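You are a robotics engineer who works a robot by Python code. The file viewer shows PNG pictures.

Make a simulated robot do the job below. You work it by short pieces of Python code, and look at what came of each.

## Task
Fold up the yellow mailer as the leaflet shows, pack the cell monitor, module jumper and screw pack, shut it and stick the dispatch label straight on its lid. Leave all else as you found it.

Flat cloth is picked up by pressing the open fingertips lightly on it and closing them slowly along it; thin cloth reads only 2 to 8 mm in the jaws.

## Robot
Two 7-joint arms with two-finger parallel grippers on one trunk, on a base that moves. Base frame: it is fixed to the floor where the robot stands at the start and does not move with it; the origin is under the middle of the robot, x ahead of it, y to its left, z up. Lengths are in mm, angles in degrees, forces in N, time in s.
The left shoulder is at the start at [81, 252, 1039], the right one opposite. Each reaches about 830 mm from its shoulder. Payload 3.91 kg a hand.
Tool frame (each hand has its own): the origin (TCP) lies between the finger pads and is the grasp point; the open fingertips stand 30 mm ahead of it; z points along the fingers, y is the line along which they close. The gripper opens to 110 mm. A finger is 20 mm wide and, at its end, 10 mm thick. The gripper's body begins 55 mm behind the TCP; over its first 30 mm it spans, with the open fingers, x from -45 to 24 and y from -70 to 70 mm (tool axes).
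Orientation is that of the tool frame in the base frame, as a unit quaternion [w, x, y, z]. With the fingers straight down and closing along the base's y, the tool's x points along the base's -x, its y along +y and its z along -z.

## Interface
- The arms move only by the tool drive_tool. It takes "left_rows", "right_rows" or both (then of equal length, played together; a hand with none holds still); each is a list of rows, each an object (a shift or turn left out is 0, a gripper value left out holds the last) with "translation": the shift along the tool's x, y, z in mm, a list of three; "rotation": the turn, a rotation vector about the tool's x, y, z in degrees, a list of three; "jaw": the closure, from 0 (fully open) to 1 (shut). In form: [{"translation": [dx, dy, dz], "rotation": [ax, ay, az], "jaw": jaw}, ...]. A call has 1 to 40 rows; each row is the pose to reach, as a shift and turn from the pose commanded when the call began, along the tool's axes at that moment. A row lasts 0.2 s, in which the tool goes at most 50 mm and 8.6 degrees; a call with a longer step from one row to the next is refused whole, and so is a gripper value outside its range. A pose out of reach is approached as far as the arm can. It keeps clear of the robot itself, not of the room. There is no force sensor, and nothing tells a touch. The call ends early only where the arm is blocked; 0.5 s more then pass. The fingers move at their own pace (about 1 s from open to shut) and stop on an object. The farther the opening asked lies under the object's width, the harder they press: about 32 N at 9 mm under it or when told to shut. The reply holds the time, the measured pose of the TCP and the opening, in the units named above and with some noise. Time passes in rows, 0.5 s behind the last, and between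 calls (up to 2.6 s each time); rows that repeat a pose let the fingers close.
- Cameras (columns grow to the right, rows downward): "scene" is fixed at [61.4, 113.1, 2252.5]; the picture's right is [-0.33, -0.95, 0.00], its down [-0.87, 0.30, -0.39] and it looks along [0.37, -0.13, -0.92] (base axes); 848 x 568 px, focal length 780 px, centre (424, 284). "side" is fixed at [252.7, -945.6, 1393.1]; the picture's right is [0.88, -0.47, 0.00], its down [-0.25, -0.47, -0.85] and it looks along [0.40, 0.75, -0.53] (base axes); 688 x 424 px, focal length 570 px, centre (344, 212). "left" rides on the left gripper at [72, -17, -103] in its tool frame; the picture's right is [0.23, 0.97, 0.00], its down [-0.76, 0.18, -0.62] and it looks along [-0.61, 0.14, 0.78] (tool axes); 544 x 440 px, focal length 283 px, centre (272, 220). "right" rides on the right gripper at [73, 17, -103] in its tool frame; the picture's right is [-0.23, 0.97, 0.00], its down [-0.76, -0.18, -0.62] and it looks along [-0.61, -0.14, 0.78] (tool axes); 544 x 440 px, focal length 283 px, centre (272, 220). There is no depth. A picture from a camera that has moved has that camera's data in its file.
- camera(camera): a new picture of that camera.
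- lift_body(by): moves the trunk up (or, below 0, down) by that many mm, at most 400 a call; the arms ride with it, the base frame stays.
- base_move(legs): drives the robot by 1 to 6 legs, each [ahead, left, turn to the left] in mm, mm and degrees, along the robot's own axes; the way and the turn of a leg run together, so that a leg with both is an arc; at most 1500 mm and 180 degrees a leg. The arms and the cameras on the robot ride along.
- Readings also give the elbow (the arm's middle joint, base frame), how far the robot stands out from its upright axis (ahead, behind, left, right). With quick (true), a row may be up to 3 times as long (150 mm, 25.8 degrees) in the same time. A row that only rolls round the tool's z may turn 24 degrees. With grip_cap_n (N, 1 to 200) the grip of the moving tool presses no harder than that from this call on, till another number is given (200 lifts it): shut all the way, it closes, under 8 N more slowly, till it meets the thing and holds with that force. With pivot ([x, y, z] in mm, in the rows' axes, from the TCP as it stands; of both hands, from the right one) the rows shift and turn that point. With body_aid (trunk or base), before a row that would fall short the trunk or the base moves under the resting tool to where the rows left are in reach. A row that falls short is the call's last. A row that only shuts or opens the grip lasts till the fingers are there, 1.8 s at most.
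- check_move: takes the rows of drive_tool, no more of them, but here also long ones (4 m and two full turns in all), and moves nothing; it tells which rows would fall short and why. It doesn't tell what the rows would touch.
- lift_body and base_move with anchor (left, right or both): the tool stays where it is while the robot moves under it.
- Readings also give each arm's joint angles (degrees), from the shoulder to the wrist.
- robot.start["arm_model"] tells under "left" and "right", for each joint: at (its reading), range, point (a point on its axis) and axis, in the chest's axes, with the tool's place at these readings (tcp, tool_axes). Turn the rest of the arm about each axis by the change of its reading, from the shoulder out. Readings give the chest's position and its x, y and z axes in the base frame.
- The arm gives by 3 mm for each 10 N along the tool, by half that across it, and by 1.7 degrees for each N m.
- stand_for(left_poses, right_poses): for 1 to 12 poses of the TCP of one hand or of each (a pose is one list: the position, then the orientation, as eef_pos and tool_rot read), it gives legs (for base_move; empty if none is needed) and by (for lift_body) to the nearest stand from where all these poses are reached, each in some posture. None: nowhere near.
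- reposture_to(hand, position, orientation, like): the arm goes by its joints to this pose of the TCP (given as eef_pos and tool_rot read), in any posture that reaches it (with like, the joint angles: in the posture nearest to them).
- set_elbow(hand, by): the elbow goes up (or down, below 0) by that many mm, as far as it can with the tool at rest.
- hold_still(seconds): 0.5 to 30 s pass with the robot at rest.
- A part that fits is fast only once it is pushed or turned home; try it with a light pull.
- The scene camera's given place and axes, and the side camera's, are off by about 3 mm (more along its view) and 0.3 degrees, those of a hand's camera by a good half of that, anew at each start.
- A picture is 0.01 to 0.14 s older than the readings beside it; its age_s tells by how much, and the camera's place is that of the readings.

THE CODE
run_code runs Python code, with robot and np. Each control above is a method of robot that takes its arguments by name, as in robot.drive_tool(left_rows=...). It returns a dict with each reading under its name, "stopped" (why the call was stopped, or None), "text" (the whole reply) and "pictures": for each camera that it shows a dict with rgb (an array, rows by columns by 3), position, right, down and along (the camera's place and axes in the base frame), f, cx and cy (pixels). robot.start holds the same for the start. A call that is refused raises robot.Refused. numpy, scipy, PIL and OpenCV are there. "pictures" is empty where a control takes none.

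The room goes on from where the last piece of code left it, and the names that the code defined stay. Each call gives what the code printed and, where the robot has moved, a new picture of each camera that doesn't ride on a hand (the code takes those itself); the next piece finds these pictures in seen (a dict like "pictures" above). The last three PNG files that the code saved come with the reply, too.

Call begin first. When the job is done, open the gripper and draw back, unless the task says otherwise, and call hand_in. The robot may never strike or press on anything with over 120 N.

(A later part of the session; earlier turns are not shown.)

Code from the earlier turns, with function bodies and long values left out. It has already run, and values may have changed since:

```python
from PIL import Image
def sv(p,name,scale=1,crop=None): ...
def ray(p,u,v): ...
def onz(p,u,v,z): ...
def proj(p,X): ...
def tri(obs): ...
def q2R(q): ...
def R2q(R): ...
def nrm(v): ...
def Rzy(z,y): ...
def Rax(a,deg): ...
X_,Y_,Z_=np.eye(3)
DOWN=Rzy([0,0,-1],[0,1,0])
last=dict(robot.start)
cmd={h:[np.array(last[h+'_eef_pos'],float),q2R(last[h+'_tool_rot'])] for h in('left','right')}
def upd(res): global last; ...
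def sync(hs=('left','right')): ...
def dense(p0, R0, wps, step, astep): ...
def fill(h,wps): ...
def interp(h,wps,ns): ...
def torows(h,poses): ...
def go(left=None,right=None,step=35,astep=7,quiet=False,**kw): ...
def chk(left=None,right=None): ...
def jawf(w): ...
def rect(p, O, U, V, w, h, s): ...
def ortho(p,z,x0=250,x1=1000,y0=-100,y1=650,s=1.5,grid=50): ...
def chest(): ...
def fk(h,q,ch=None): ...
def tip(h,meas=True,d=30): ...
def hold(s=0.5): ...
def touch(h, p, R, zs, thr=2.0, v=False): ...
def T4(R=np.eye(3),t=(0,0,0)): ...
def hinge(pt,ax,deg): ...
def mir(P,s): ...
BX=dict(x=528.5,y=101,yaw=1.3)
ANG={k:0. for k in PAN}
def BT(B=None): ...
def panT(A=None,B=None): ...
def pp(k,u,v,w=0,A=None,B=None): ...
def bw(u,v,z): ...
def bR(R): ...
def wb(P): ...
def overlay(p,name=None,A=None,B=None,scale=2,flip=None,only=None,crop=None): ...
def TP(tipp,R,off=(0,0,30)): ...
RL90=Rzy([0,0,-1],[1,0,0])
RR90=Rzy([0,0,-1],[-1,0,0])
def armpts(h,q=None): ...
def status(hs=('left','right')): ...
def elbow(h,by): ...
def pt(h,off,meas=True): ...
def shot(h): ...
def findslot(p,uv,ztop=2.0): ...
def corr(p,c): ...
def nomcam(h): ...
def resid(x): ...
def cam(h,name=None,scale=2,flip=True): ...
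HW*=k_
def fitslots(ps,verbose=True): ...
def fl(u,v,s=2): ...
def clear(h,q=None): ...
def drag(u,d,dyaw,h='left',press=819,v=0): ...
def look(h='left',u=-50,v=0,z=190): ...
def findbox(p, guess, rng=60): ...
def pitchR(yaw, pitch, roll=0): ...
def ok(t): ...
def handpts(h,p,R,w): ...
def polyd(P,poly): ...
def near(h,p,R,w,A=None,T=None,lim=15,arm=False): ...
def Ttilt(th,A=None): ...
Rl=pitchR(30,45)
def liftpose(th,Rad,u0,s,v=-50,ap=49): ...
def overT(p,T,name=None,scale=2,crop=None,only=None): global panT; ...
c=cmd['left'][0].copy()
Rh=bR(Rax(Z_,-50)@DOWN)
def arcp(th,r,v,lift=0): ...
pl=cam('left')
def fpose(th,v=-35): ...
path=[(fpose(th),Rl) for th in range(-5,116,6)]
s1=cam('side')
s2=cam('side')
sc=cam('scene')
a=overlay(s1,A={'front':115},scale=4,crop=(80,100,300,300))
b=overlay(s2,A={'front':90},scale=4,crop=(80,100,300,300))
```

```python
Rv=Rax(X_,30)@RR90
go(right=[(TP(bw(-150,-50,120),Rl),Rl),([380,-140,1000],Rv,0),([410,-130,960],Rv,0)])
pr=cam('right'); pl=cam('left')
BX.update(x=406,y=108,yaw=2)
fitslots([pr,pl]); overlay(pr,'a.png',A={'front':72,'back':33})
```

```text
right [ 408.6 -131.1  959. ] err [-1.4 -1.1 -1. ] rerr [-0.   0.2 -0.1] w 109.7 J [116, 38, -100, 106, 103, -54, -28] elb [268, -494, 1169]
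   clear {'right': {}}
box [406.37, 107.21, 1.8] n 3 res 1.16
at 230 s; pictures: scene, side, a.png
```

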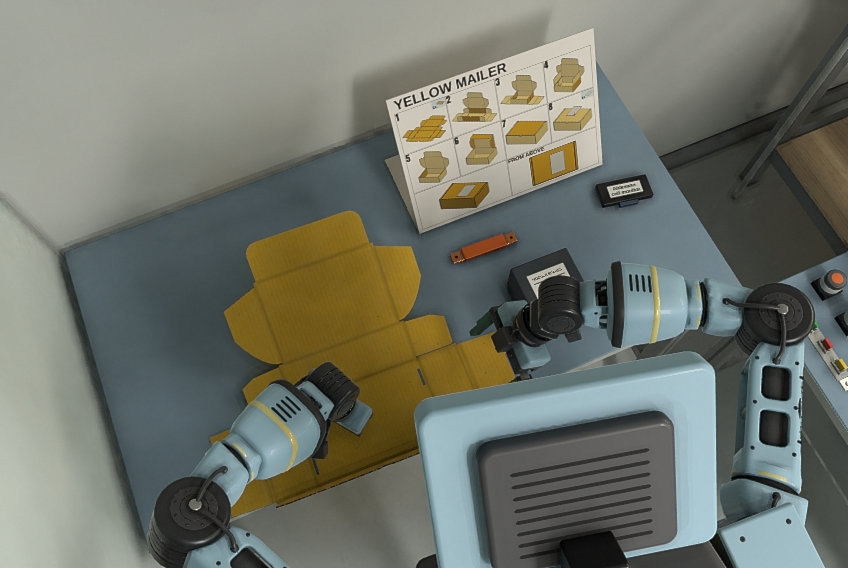

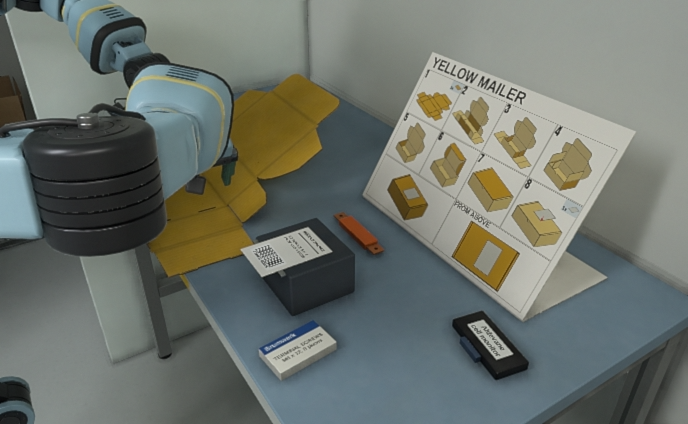

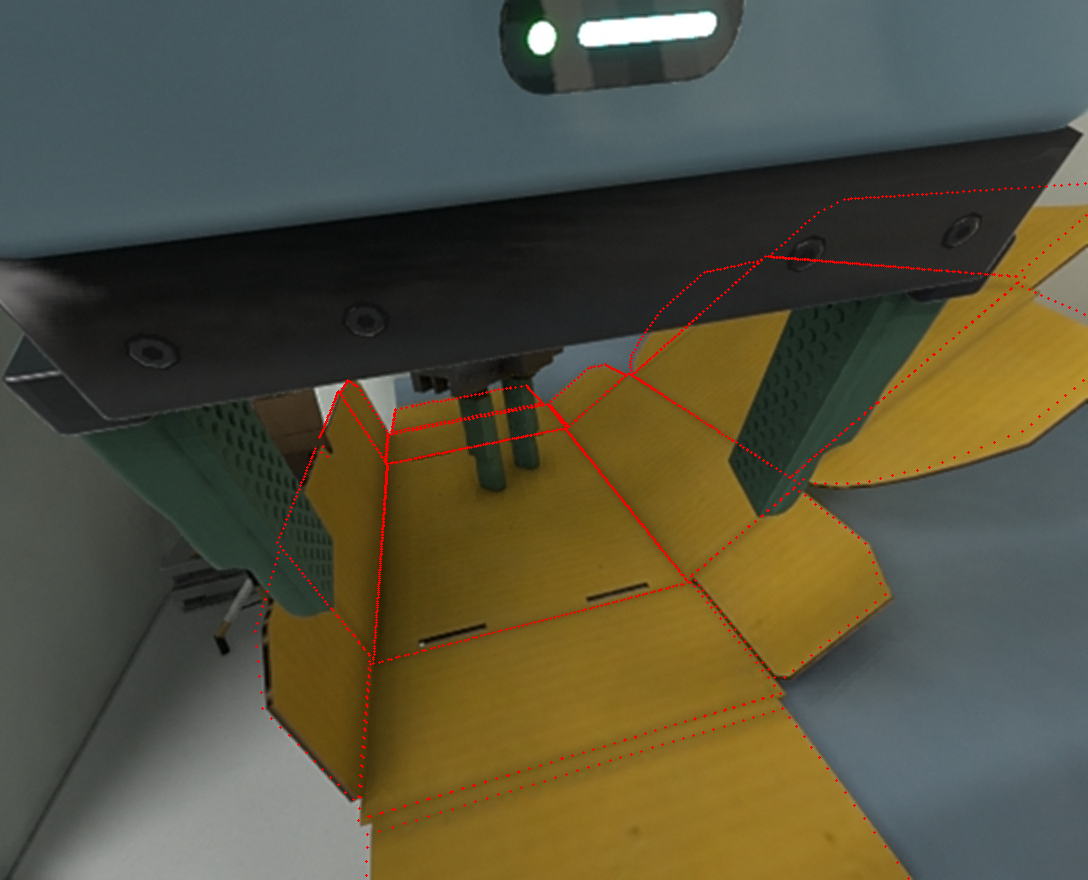

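```python
ANG.update(front=73,back=33,lid=-3)
go(left=[(cmd['left'][0]+[0,0,-2],None)],quiet=True)
Rl=pitchR(30,45)
go(right=[([380,-140,1000],Rv,1),(TP(bw(-150,-50,120),Rl),Rl),(fpose(55),Rl)])
path=[(fpose(th,-25),Rl) for th in range(60,126,5)]
print(chk(right=path))
go(right=path,step=8); hold(1)
s1=cam('scene'); pl=cam('left')
go(right=[(fpose(th,-25),Rl) for th in range(115,59,-10)],step=8)
go(right=[(TP(bw(-150,-50,120),Rl),Rl),([380,-140,1000],Rv,0),([410,-130,960],Rv,0)])
pr=cam('right'); pl=cam('left')
fitslots([pr,pl]); overlay(pr,'a.png',A={'front':90}); overlay(s1,'b.png',A={'front':124},scale=3,crop=(180,200,540,560))
```

```text
right [267.1  57.9 878. ] err [ 0.8 -0.9 -2.4] rerr [-0.   0.1 -0. ] w 0.1 J [99, -1, -110, 119, 22, -86, 99] elb [307, -275, 1075]
   clear {'right': {}}
every row is in reach
right [327.4  70.  882.9] err [-2.8 -0.8  1.3] rerr [0.  0.4 0.3] w 0.1 J [102, 1, -107, 111, 26, -76, 93] elb [310, -287, 1087]
   clear {'right': {}}
right [274.1  68.6 885.7] err [-0.2 -0.5  0.2] rerr [0.1 0.2 0. ] w 0.1 J [100, -2, -108, 117, 24, -85, 98] elb [303, -269, 1077]
   clear {'right': {}}
right [ 408.4 -130.1  960.2] err [-1.6 -0.1  0.2] rerr [-0.   0.2 -0.1] w 110.0 J [117, 38, -103, 106, 104, -52, -28] elb [266, -495, 1178]
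   clear {'right': {}}
box [406.92, 107.86, 1.6] n 3 res 0.3
at 244 s; pictures: scene, side, a.png, b.png
```

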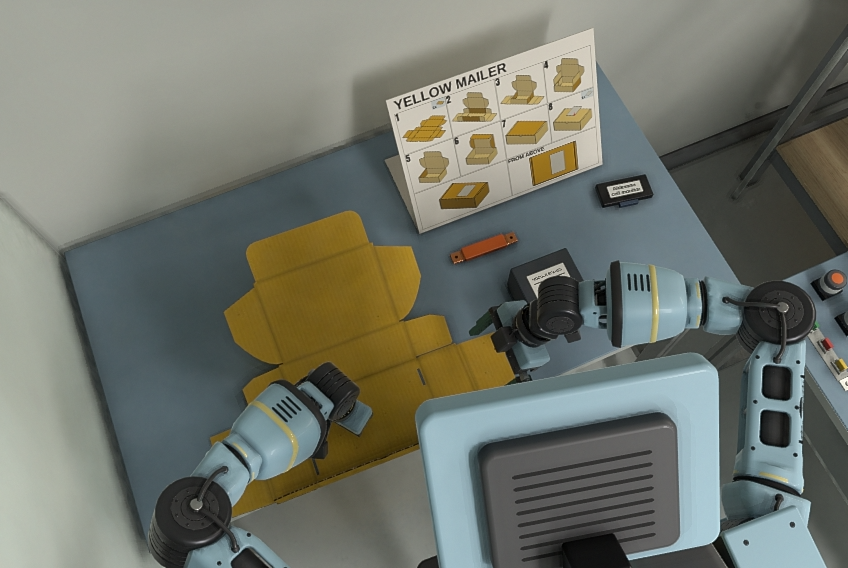

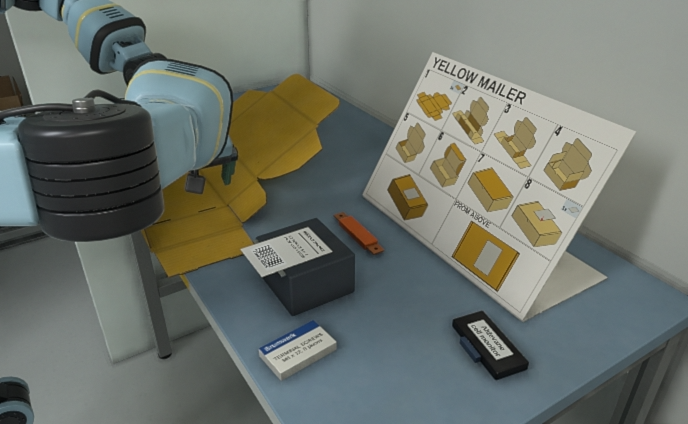

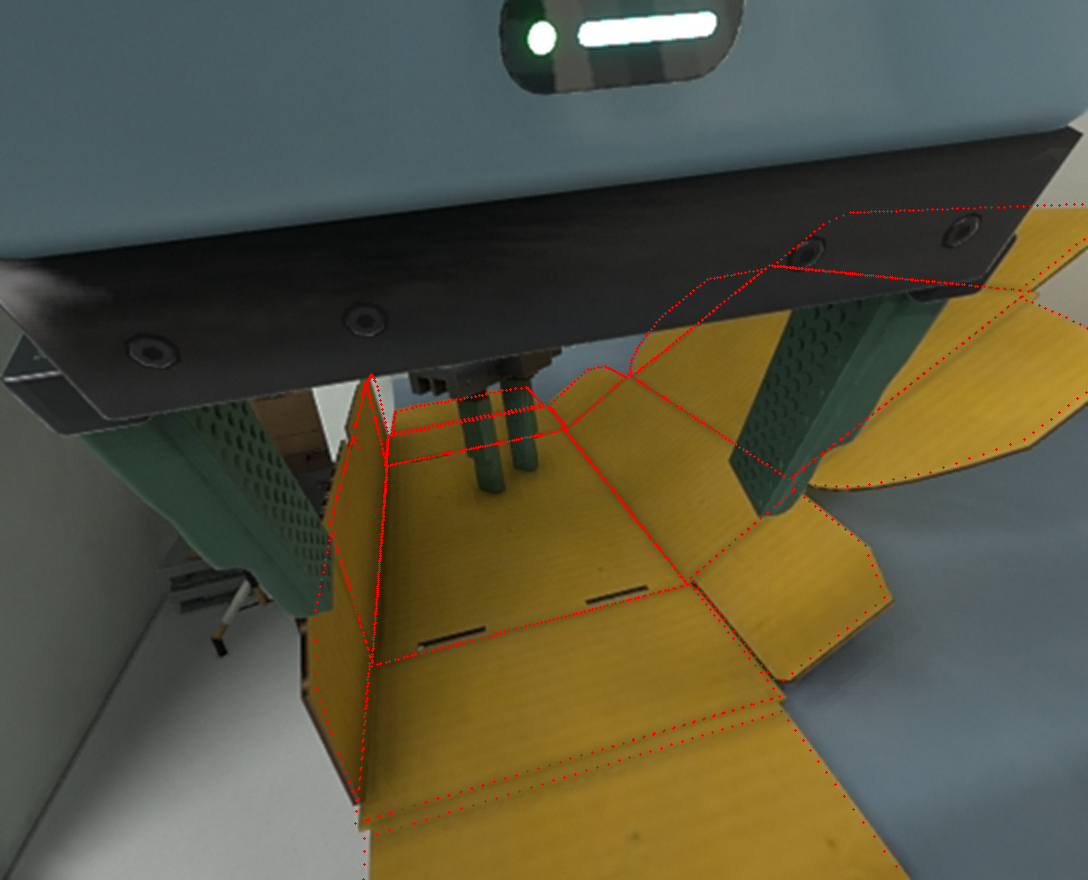

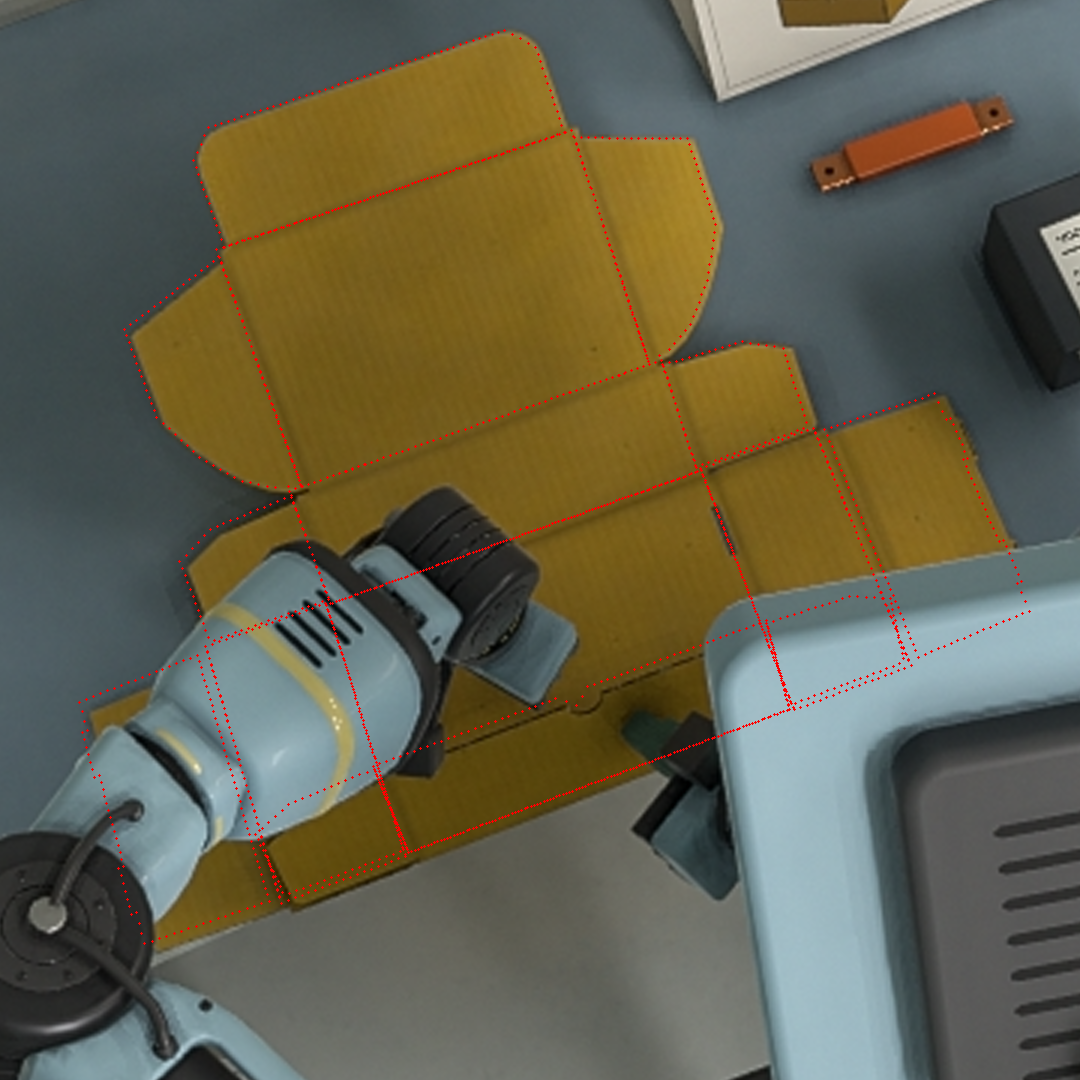

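```python
ANG.update(front=88)
Rh2=bR(Rax(Y_,-24)@DOWN)
print(near('left',TP(bw(-12,0,6),Rh2),Rh2,60,A={'back':120,'lid':0},lim=25))
go(left=[(TP(bw(16,45,10),Rh),Rh)],step=5,quiet=True)
go(left=[(TP(bw(0,10,16),bR(DOWN)),bR(DOWN),jawf(70)),(TP(bw(-12,0,14),Rh2),Rh2)],step=15)
go(left=[(TP(bw(-12,0,-1),Rh2),Rh2)],step=5)
go(right=[([420,-170,1020],Rv,1)],quiet=True)
res=robot.base_move(legs=[[90,0,0]],anchor='left'); upd(res); print(res['stopped'],last['robot x, y, heading'],last['chest position']); sync(['right']); status()
Rk=pitchR(70,30)
def hook(ph,R,r=250,s=28,v=-109,back=13):
    t=np.radians(ph); n=bR(np.eye(3))@np.array([np.sin(t),0,-np.cos(t)])
    E=bw(HW+r*np.cos(t),v,r*np.sin(t)+1)
    return TP(E+n*back+R[:,2]*s,R)
for ph in (30,50,70,90,112): print(ph,near('right',hook(ph,Rk),Rk,0,A={'back':ph,'lid':0},lim=20))
print(chk(right=[(hook(26,Rk,v=-160)+[0,0,60],Rk),(hook(26,Rk,v=-150),Rk)]+[(hook(ph,Rk),Rk) for ph in range(26,113,8)]))
```

```text
{'fing-base': 0, 'body-front': 14, 'body-lid': 20, 'wrist-lid': 6, 'wrist-tuck': 1}
left [384.1 106.3 860.5] err [ 1.4 -0.9 -0.9] rerr [-0.1 -0.1  0.1] w 70.0 J [123, 36, -126, 124, 51, -63, 103] elb [270, 370, 1189]
   clear {'left': {}}
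left [383.  106.9 853.7] err [ 0.3 -0.3  7.3] rerr [ 0.  -0.7  0. ] w 69.5 J [121, 36, -126, 123, 49, -64, 104] elb [272, 369, 1184]
   clear {'left': {}}
None [24.5, -60.4, -0.3] [56.2, -59.1, 1174.1]
left [382.9 106.9 853.7] err [ 0.2 -0.3  7.3] rerr [ 0.1 -0.7  0.2] w 69.5 J [118, 37, -128, 139, 40, -75, 117] elb [359, 373, 1170]
right [ 509.3 -168.4 1019.1] err [0. 0. 0.] rerr [0. 0. 0.] w 0.0 J [122, 44, -98, 105, 112, -60, -34] elb [338, -521, 1201]
   clear {'left': {}, 'right': {}}
30 {'fing-lid': 4, 'fing-tuck': 1, 'fing-wR': 6, 'body-wR': 15}
50 {'fing-lid': 4, 'fing-tuck': 1, 'fing-wR': 7}
70 {'fing-lid': 3, 'fing-tuck': 0, 'fing-wR': 11}
90 {'fing-lid': 6, 'fing-tuck': 1, 'fing-wR': 15}
112 {'fing-lid': 2, 'fing-tuck': 0, 'fing-wR': 15}
every row is in reach
at 253 s; pictures: scene, side
```

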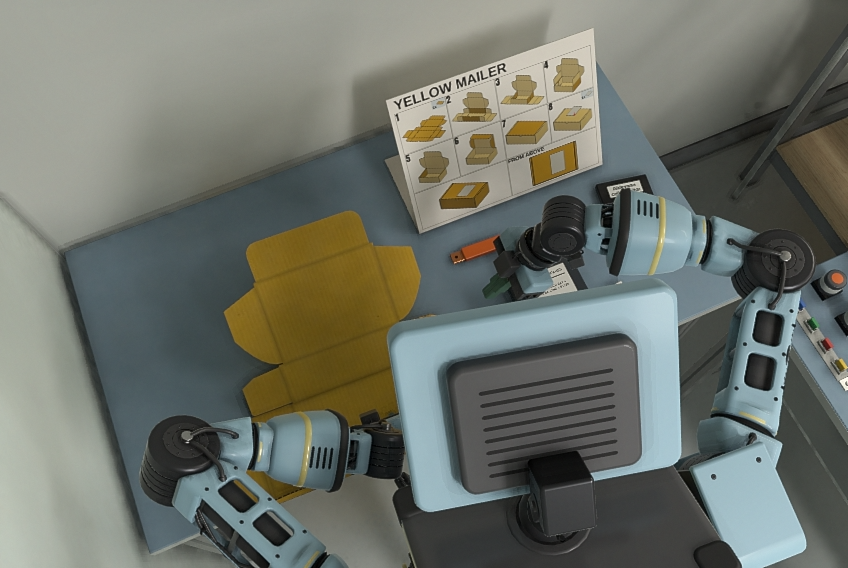

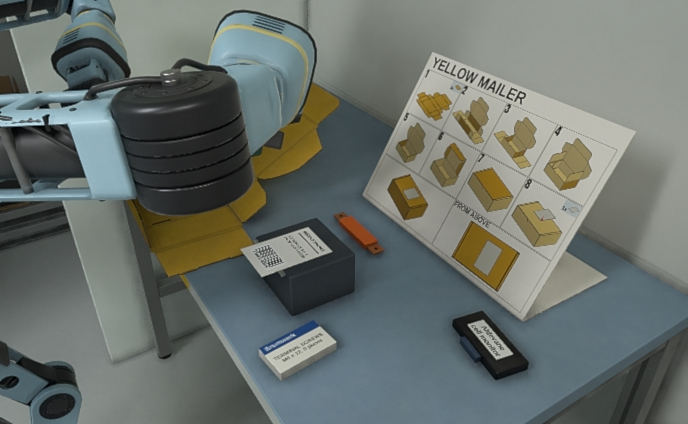

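```python
for th in (95,100,105,110,115,120): print(th,near('left',*cmd['left'],70,A={'back':th,'lid':0},arm=True,lim=10))
for d in (70,50,30,15,0): print(d,near('right',hook(29.5,Rk,r=255)-Rk[:,2]*d,Rk,0,lim=15))
```

```text
95 {'fing-base': 2, 'body-front': 10}
100 {'fing-base': 2, 'body-front': 10}
105 {'fing-base': 2, 'body-front': 10, 'arm-lid': 39, 'arm-tuck': 19}
110 {'fing-base': 2, 'body-front': 10, 'arm-lid': 22, 'arm-tuck': -4, 'arm-wL': 32}
115 {'fing-base': 2, 'body-front': 10, 'arm-lid': 8, 'arm-tuck': -23, 'arm-wL': 19}
120 {'fing-base': 2, 'body-front': 10, 'wrist-lid': 2, 'wrist-tuck': 2, 'arm-lid': -1, 'arm-tuck': -49, 'arm-wL': 11}
70 {}
50 {'fing-tuck': 11}
30 {'fing-lid': 15, 'fing-tuck': 2, 'fing-wR': 13}
15 {'fing-lid': 10, 'fing-tuck': 1, 'fing-wR': 12}
0 {'fing-lid': 10, 'fing-tuck': 2, 'fing-wR': 10, 'body-wR': 14}
at 253 s; pictures: none, as the robot has not moved
```

```python
p0=hook(29.5,Rk,r=255,back=19)
go(right=[(p0-Rk[:,2]*70+[0,0,40],Rk),(p0-Rk[:,2]*60,Rk)])
pr=cam('right'); overlay(pr,'a.png')
go(right=[(p0,Rk)],step=15)
go(right=[(hook(ph,Rk,r=252),Rk) for ph in range(32,101,4)],step=20); hold(1)
s1=cam('side'); c1=cam('scene')
go(right=[(hook(ph,Rk,r=252),Rk) for ph in range(94,44,-6)],step=25)
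s2=cam('side'); c2=cam('scene')
a=overlay(c1,A={'back':84,'lid':22},scale=3,crop=(180,200,500,520)); b=overlay(c2,A={'back':55,'lid':0},scale=3,crop=(180,200,500,520))
Image.fromarray(np.hstack([a,b])).save('b.png')
```

```text
right [703.9 -43.  961.9] err [-1.4  0.3  0.9] rerr [ 0.   0.1 -0. ] w 0.0 J [99, 15, -80, 54, 121, -41, -56] elb [396, -370, 1084]
   clear {'right': {'leaf': 51}}
right [721.4   6.9 932. ] err [-0.3  0.9  1. ] rerr [-0.1  0.2  0.1] w 0.0 J [97, 1, -78, 34, 124, -44, -67] elb [398, -287, 1074]
   clear {'right': {'leaf': 33}}
right [ 459.6   -2.1 1075.2] err [ 0.1 -0.8  2.8] rerr [-0.   0.   0.2] w 0.0 J [127, 32, -103, 122, 59, -25, 43] elb [374, -458, 1224]
   clear {'right': {}}
right [676.2   4.4 994. ] err [ 1.4 -0.3 -0.2] rerr [0.  0.2 0.2] w 0.0 J [104, 15, -87, 64, 117, -34, -42] elb [400, -368, 1110]
   clear {'right': {}}
at 266 s; pictures: scene, side, a.png, b.png
```

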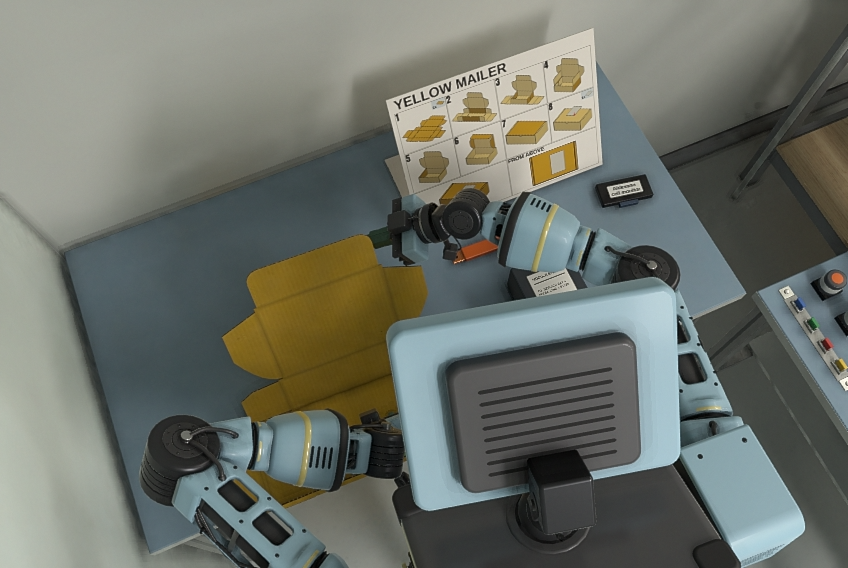

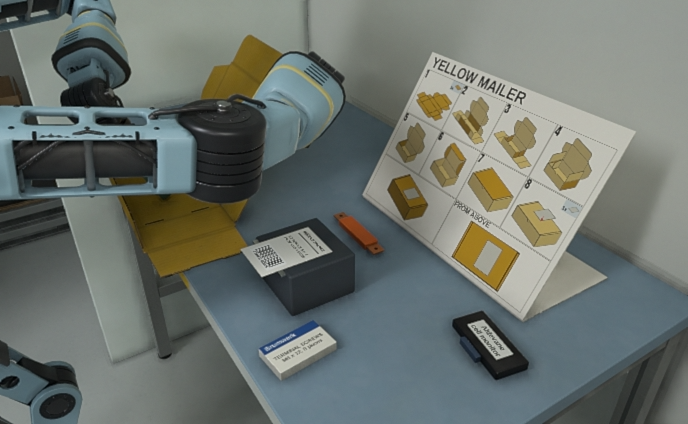

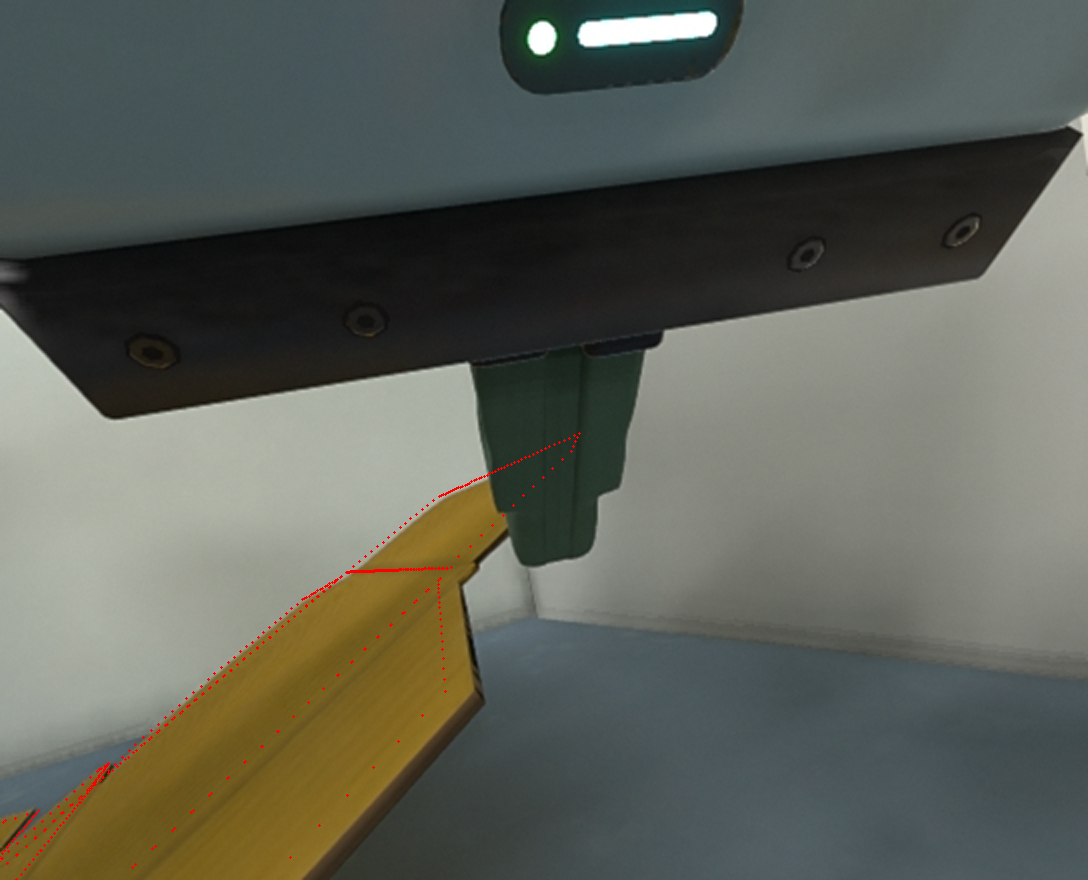

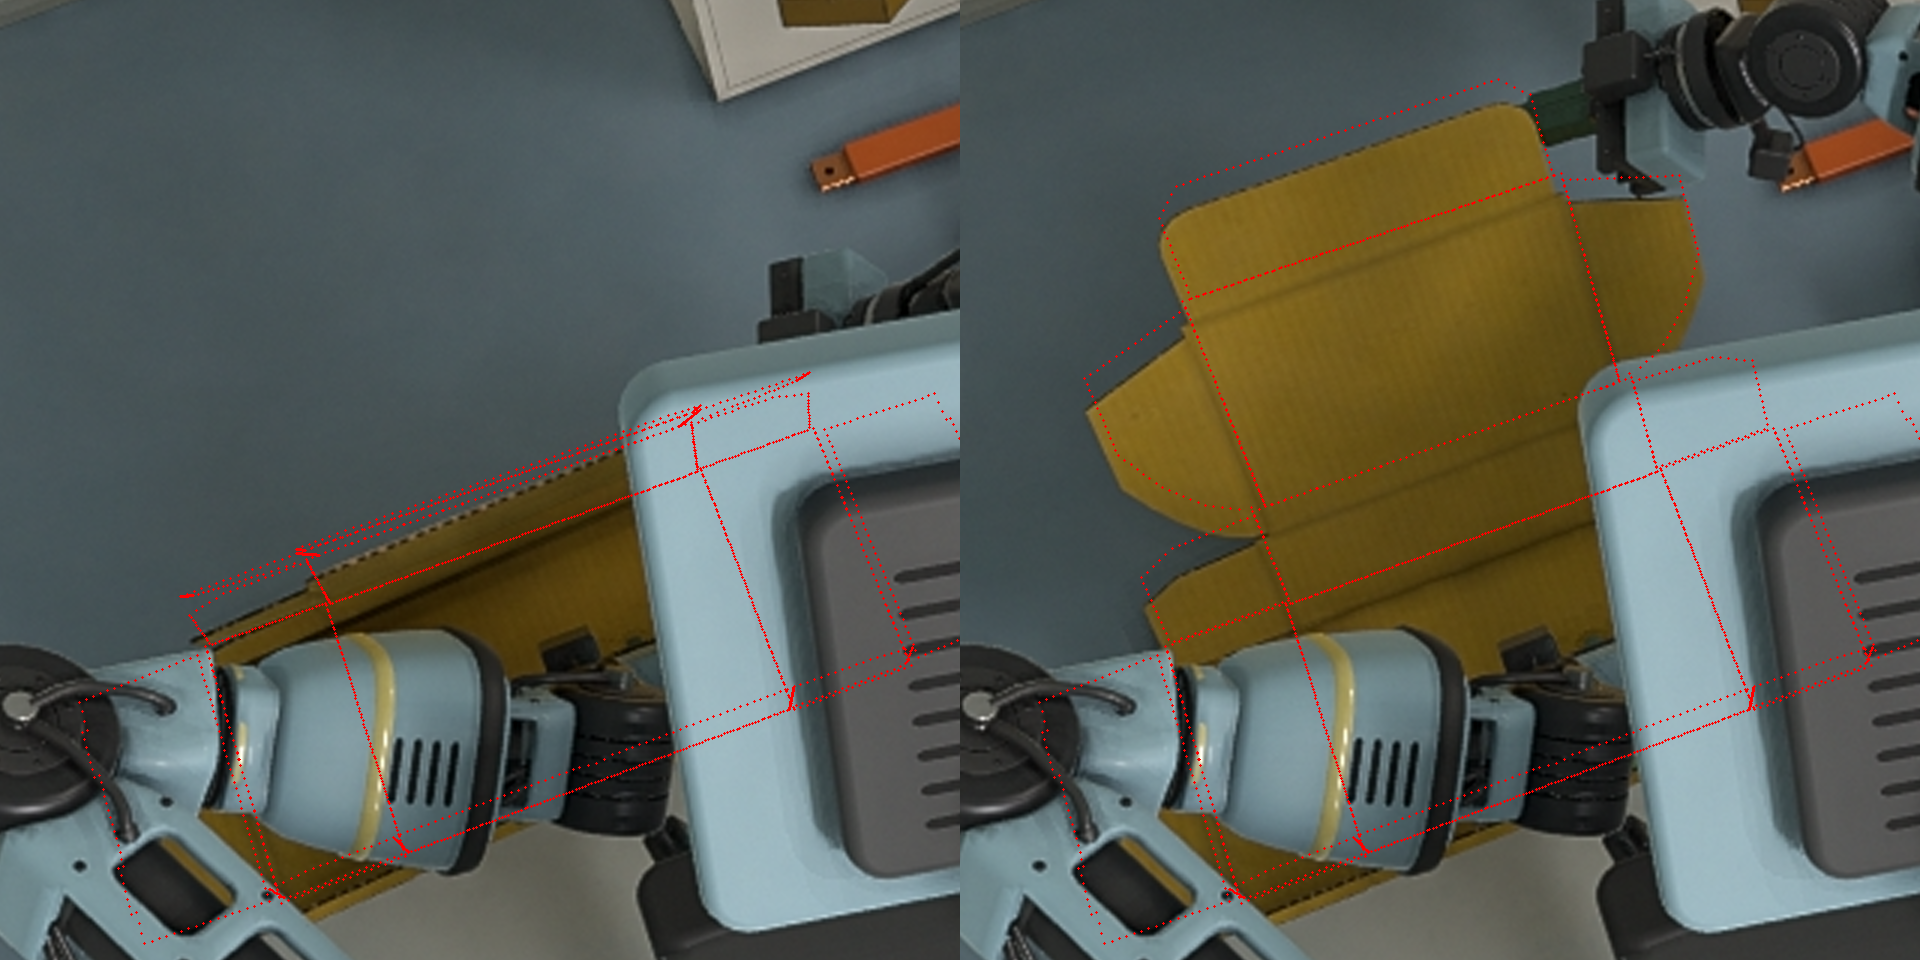

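```python
c=cmd['right'][0].copy()
go(right=[(c-Rk[:,2]*70,Rk),([560,-150,1030],Rv,0),([470,-150,980],Rv,0)])
pr=cam('right'); pl=cam('left')
BX.update(x=398)
fitslots([pr,pl]); overlay(pr,'a.png',A={'back':55,'lid':0}); overlay(pl,'b.png',A={'back':55,'lid':0})
```

```text
right [ 470.  -148.8  982.6] err [0.  1.2 2.6] rerr [ 0.3 -0.1  0.1] w 110.2 J [121, 44, -103, 114, 104, -53, -25] elb [335, -519, 1196]
   clear {'right': {}}
box [394.54, 114.35, 1.4] n 3 res 2.33
at 269 s; pictures: scene, side, a.png, b.png
```

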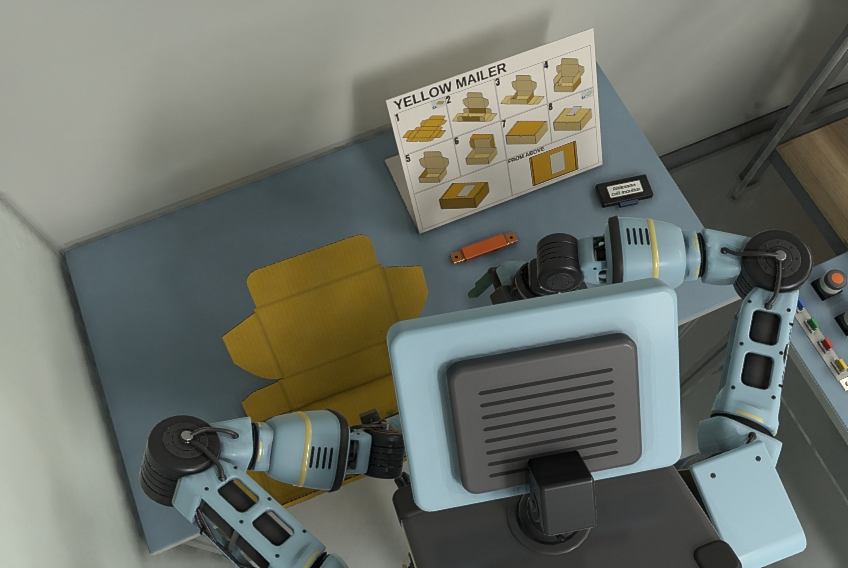

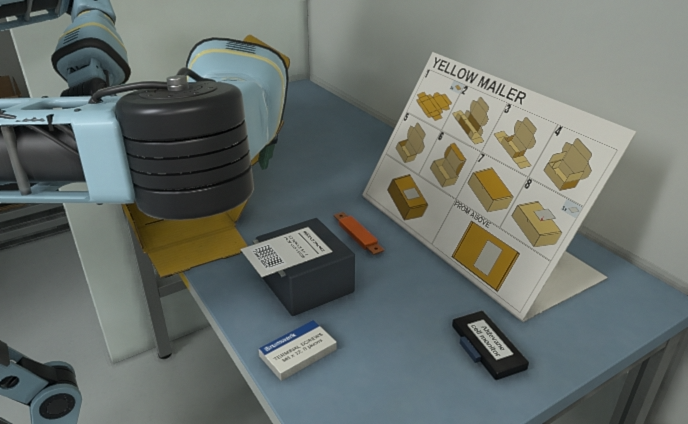

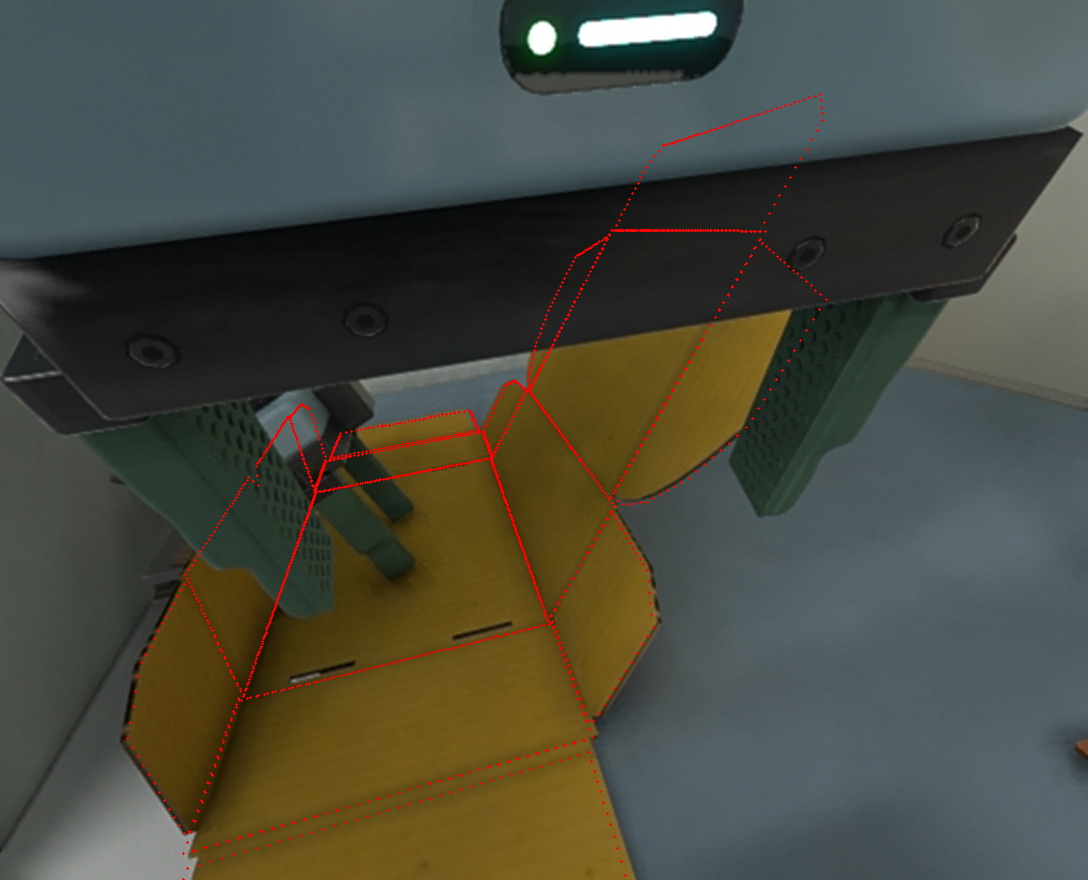

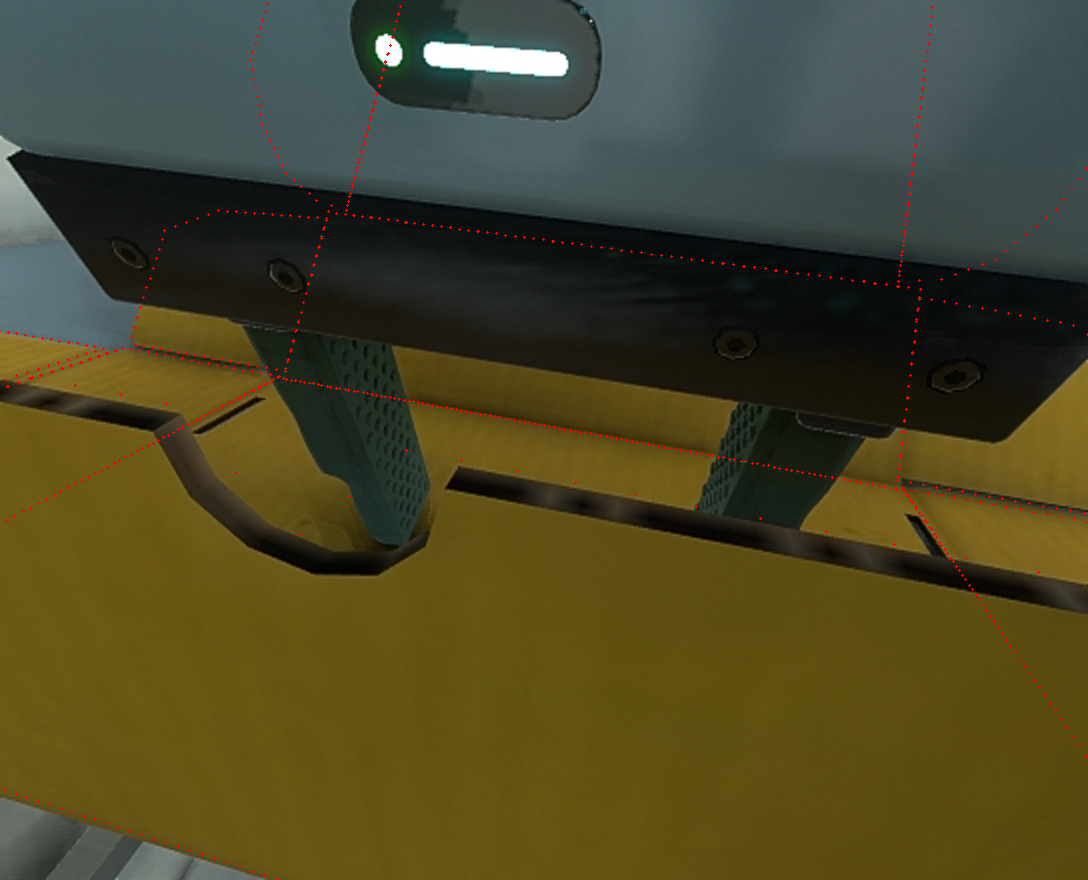

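```python
ANG.update(back=56,lid=1)
c=cmd['left'][0].copy()
go(left=[(c+[0,0,15],None)],step=6,quiet=True)
go(left=[(c+[0,0,110],None)],right=[([470,-170,1050],Rv,1)])
res=robot.base_move(legs=[[-20,-70,0]]); upd(res); sync(); print(res['stopped'],last['robot x, y, heading'],last['chest position'])
Rs=bR(Rax(X_,-12)@RL90)
print(Rs[:,2],Rs[:,0])
go(left=[(TP(bw(-10,60,130),bR(DOWN)),bR(DOWN),0)])
pl=cam('left'); fitslots([pl]); overlay(pl,'a.png')
print(near('left',TP(bw(20,232,2),Rs),Rs,90,A={'back':123,'lid':23},lim=30))
go(left=[(TP(bw(10,150,130),bR(Rax(Z_,-50)@DOWN)),bR(Rax(Z_,-50)@DOWN),jawf(90))])
print(chk(left=[(TP(bw(20,232,100),Rs),Rs),(TP(bw(20,232,0),Rs),Rs)]))
```

```text
left [384.3 105.6 920.6] err [  1.6  -1.6 -35.8] rerr [-0.  -0.8  0.1] w 69.6 J [127, 39, -122, 144, 52, -76, 113] elb [343, 383, 1214]
right [ 468.9 -164.  1029. ] err [ -1.1   6.  -21. ] rerr [ 0.3 -0.1 -0.1] w 0.0 J [125, 46, -99, 115, 110, -58, -27] elb [322, -530, 1212]
   clear {'left': {}, 'right': {}}
None [0.6, -127.9, 0.1] [36.8, -128.3, 1177.3]
[ 0.  -0.2 -1. ] [-0.   1.  -0.2]
left [382.  174.3 979.9] err [-1.1  0.2 -0.1] rerr [-0.5  0.1  0.1] w 109.5 J [141, 66, -123, 128, 95, -78, 60] elb [203, 416, 1231]
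   clear {'left': {'lwall': 43}}
box [395.7, 113.22, 2.17] n 3 res 0.56
{'fing-beL': 23, 'fing-sideL': 20, 'fing-spL': 13, 'fing-inL': 0, 'body-wL': 27}
left [399.9 263.5 979.9] err [-0.1  0.  -0.1] rerr [-0.2 -0.1 -0.2] w 89.7 J [143, 77, -121, 120, 94, -84, -7] elb [153, 443, 1198]
   clear {'left': {'lwall': 25}}
every row is in reach
at 276 s; pictures: scene, side, a.png
```

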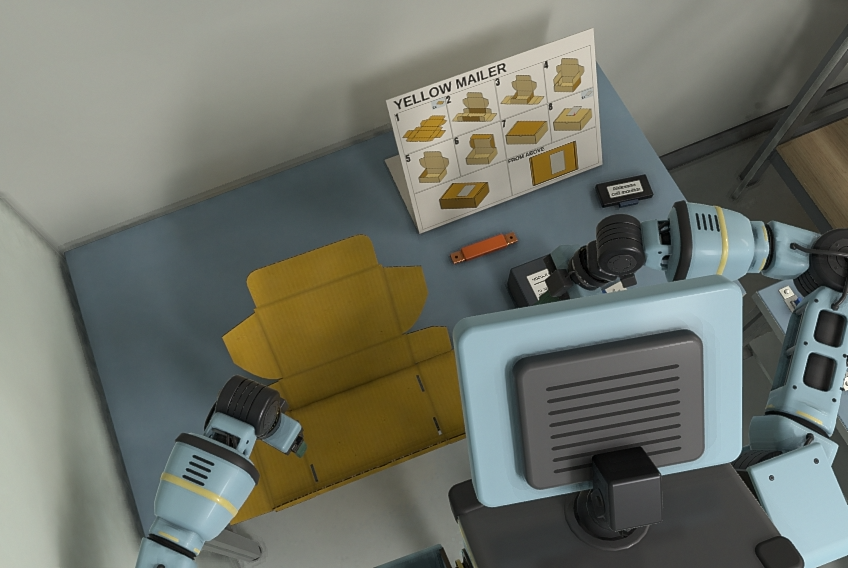

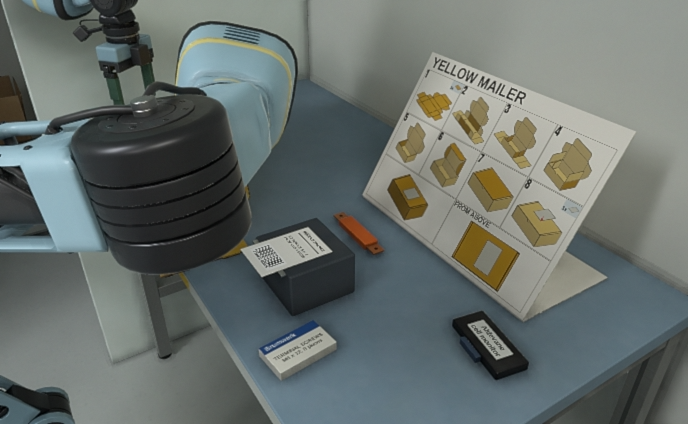

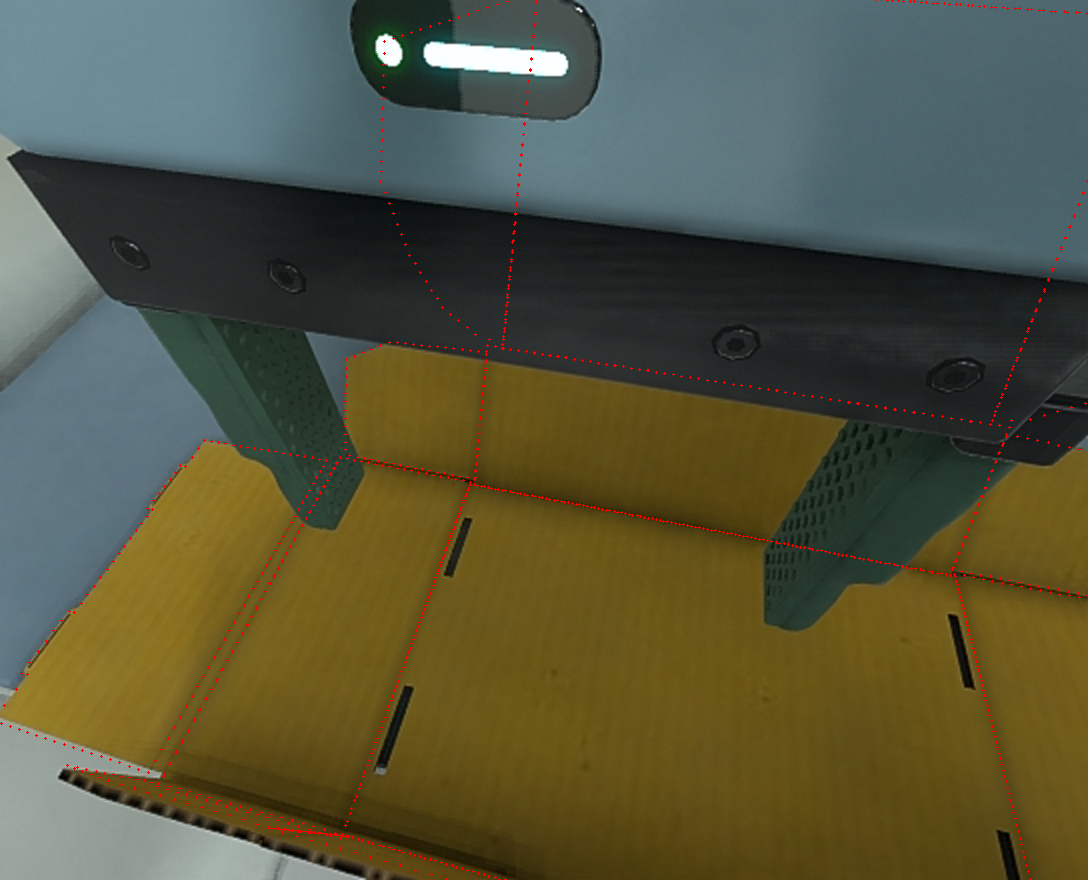

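```python
def go(left=None,right=None,step=35,astep=7,quiet=False,**kw):
    W={h:fill(h,w) for h,w in (('left',left),('right',right)) if w}
    N={h:dense(*cmd[h],W[h],step,astep) for h in W}
    if len(W)==2 and len(W['left'])==len(W['right']):
        n=[max(a,b) for a,b in zip(N['left'],N['right'])]; N={h:n for h in W}
    P={h:interp(h,W[h],N[h]) for h in W}
    m=max(len(x) for x in P.values())
    for h in P: P[h]+= [P[h][-1]]*(m-len(P[h]))
    ok=True
    for i in range(0,m,40):
        res=robot.drive_tool(**{h+'_rows':torows(h,P[h][i:i+40]) for h in P},**kw); upd(res)
        for h in P: cmd[h]=list(P[h][i:i+40][-1][:2])
        extra=[l for l in res['text'].split('\n') if not l.startswith(('time_s','left_','right_','trunk travel','robot x','stands out','chest '))]
        big=max(np.linalg.norm(np.array(last[h+'_eef_pos'])-cmd[h][0]) for h in P)>15
        if extra: print('TEXT',extra)
        if res['stopped'] or big:
            print('STOPPED',res['stopped']); status(list(P)); sync(list(P)); raise RuntimeError('short')
    if not quiet and ok: status(list(P))
    return ok
go(left=[(TP(bw(15,190,120),bR(Rax(Z_,-75)@DOWN)),bR(Rax(Z_,-75)@DOWN))])
go(left=[(TP(bw(18,226,90),Rs),Rs)])
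go(left=[(TP(bw(18,226,12),Rs),Rs)])
go(left=[(TP(bw(18,226,-4),Rs),Rs)],step=5)
Rk=pitchR(70,30)
for ph in (56,90,112,139): print(ph,near('right',hook(ph,Rk,r=252),Rk,0,A={'back':ph-16*(ph>60),'lid':23*(ph>60)},lim=20))
print(near('left',*cmd['left'],90,A={'back':123,'lid':23},arm=True,lim=25))
p0=hook(55,Rk,r=255,back=20)
print(chk(right=[(p0-Rk[:,2]*90,Rk),(p0,Rk)]+[(hook(ph,Rk,r=252),Rk) for ph in range(60,145,8)]))
```

```text
TEXT ["left joints allow a turn about the tool's z of: [130.0, -210.0]"]
left [404.1 303.3 971.3] err [ 0.6 -0.4  1.3] rerr [ 0.1 -0.1  0.1] w 89.7 J [140, 81, -121, 116, 92, -84, -39] elb [133, 448, 1192]
   clear {'left': {'lwall': 28}}
TEXT ["left joints allow a turn about the tool's z of: [100.0, -240.0]"]
left [404.1 345.3 941.4] err [-0.9 -0.7  2.1] rerr [-0.3  0.  -0.3] w 89.7 J [136, 86, -121, 105, 101, -78, -72] elb [108, 457, 1171]
   clear {'left': {'lwall': 42}}
TEXT ["left joints allow a turn about the tool's z of: [90.0, -240.0]"]
left [405.  346.6 861.9] err [0.  0.6 0.6] rerr [-0.  -0.   0.1] w 89.7 J [125, 82, -124, 101, 100, -64, -74] elb [128, 450, 1162]
   clear {'left': {'lwall': 31}}
TEXT ["left joints allow a turn about the tool's z of: [90.0, -240.0]"]
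left [404.8 346.  852.4] err [-0.2  0.   7.1] rerr [ 0.1 -0.1 -0. ] w 89.9 J [124, 81, -124, 100, 100, -62, -75] elb [130, 450, 1165]
   clear {'left': {'lwall': 30}}
56 {'fing-lid': 6, 'fing-tuck': 1, 'fing-wR': 11}
90 {'fing-lid': 7, 'fing-tuck': 1, 'fing-wR': 19}
112 {'fing-lid': 3, 'fing-tuck': 0, 'fing-wR': 18}
139 {'fing-lid': 3, 'fing-tuck': 1, 'fing-wR': 14}
{'fing-beL': 19, 'fing-sideL': 14, 'fing-spL': 8, 'fing-inL': 2, 'body-wL': 22}
every row is in reach
at 282 s; pictures: scene, side
```

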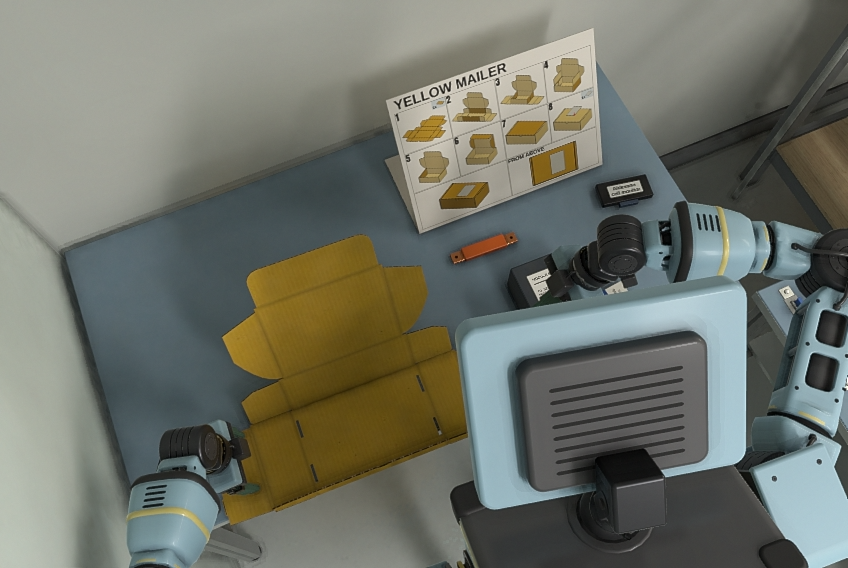

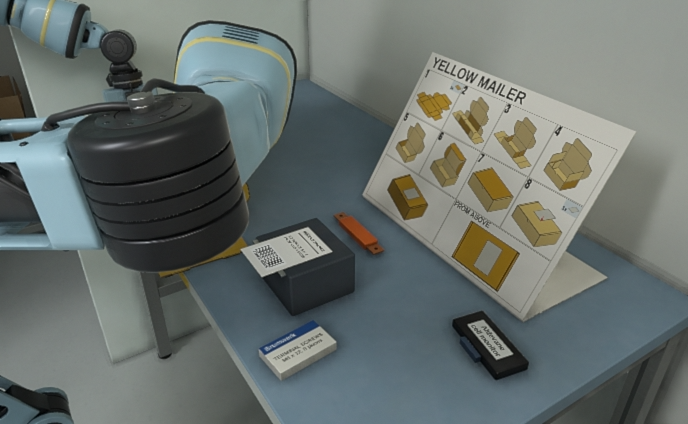

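```python
import builtins
_go=go
def go(*a,**k):
    import io,contextlib
    f=io.StringIO()
    try:
        with contextlib.redirect_stdout(f): return _go(*a,**k)
    finally:
        for l in f.getvalue().split('\n'):
            if l and not (l.startswith('TEXT') and 'allow a turn' in l and len(l)<150): print(l)
go(right=[(p0-Rk[:,2]*110+[0,0,20],Rk,1),(p0-Rk[:,2]*60,Rk)])
go(right=[(p0,Rk)],step=15,quiet=True)
go(right=[(hook(ph,Rk,r=252),Rk) for ph in range(58,91,4)],step=20)
l1=cam('left')
go(right=[(hook(ph,Rk,r=252),Rk) for ph in range(94,121,4)],step=20)
l2=cam('left');c1=cam('scene')
overlay(l1,'a.png',A={'back':74,'lid':23});overlay(l2,'b.png',A={'back':102,'lid':23})
```

```text
right [ 627.8  -37.8 1048.8] err [ 0.8 -0.2 -0.6] rerr [-0.2 -0.   0.2] w 0.0 J [109, 14, -88, 71, 111, -34, -29] elb [386, -431, 1150]
   clear {'right': {}}
right [ 495.     6.7 1076.8] err [1.7 0.5 2.8] rerr [-0.  -0.3 -0. ] w 0.0 J [129, 15, -108, 101, 71, -16, 35] elb [373, -438, 1252]
   clear {'right': {}}
right [ 374.2    1.2 1050.3] err [ 0.6 -0.5 -0.3] rerr [-0.1  0.   0.3] w 0.0 J [115, 18, -96, 124, 40, -40, 59] elb [380, -455, 1170]
   clear {'right': {}}
at 290 s; pictures: scene, side, a.png, b.png
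```

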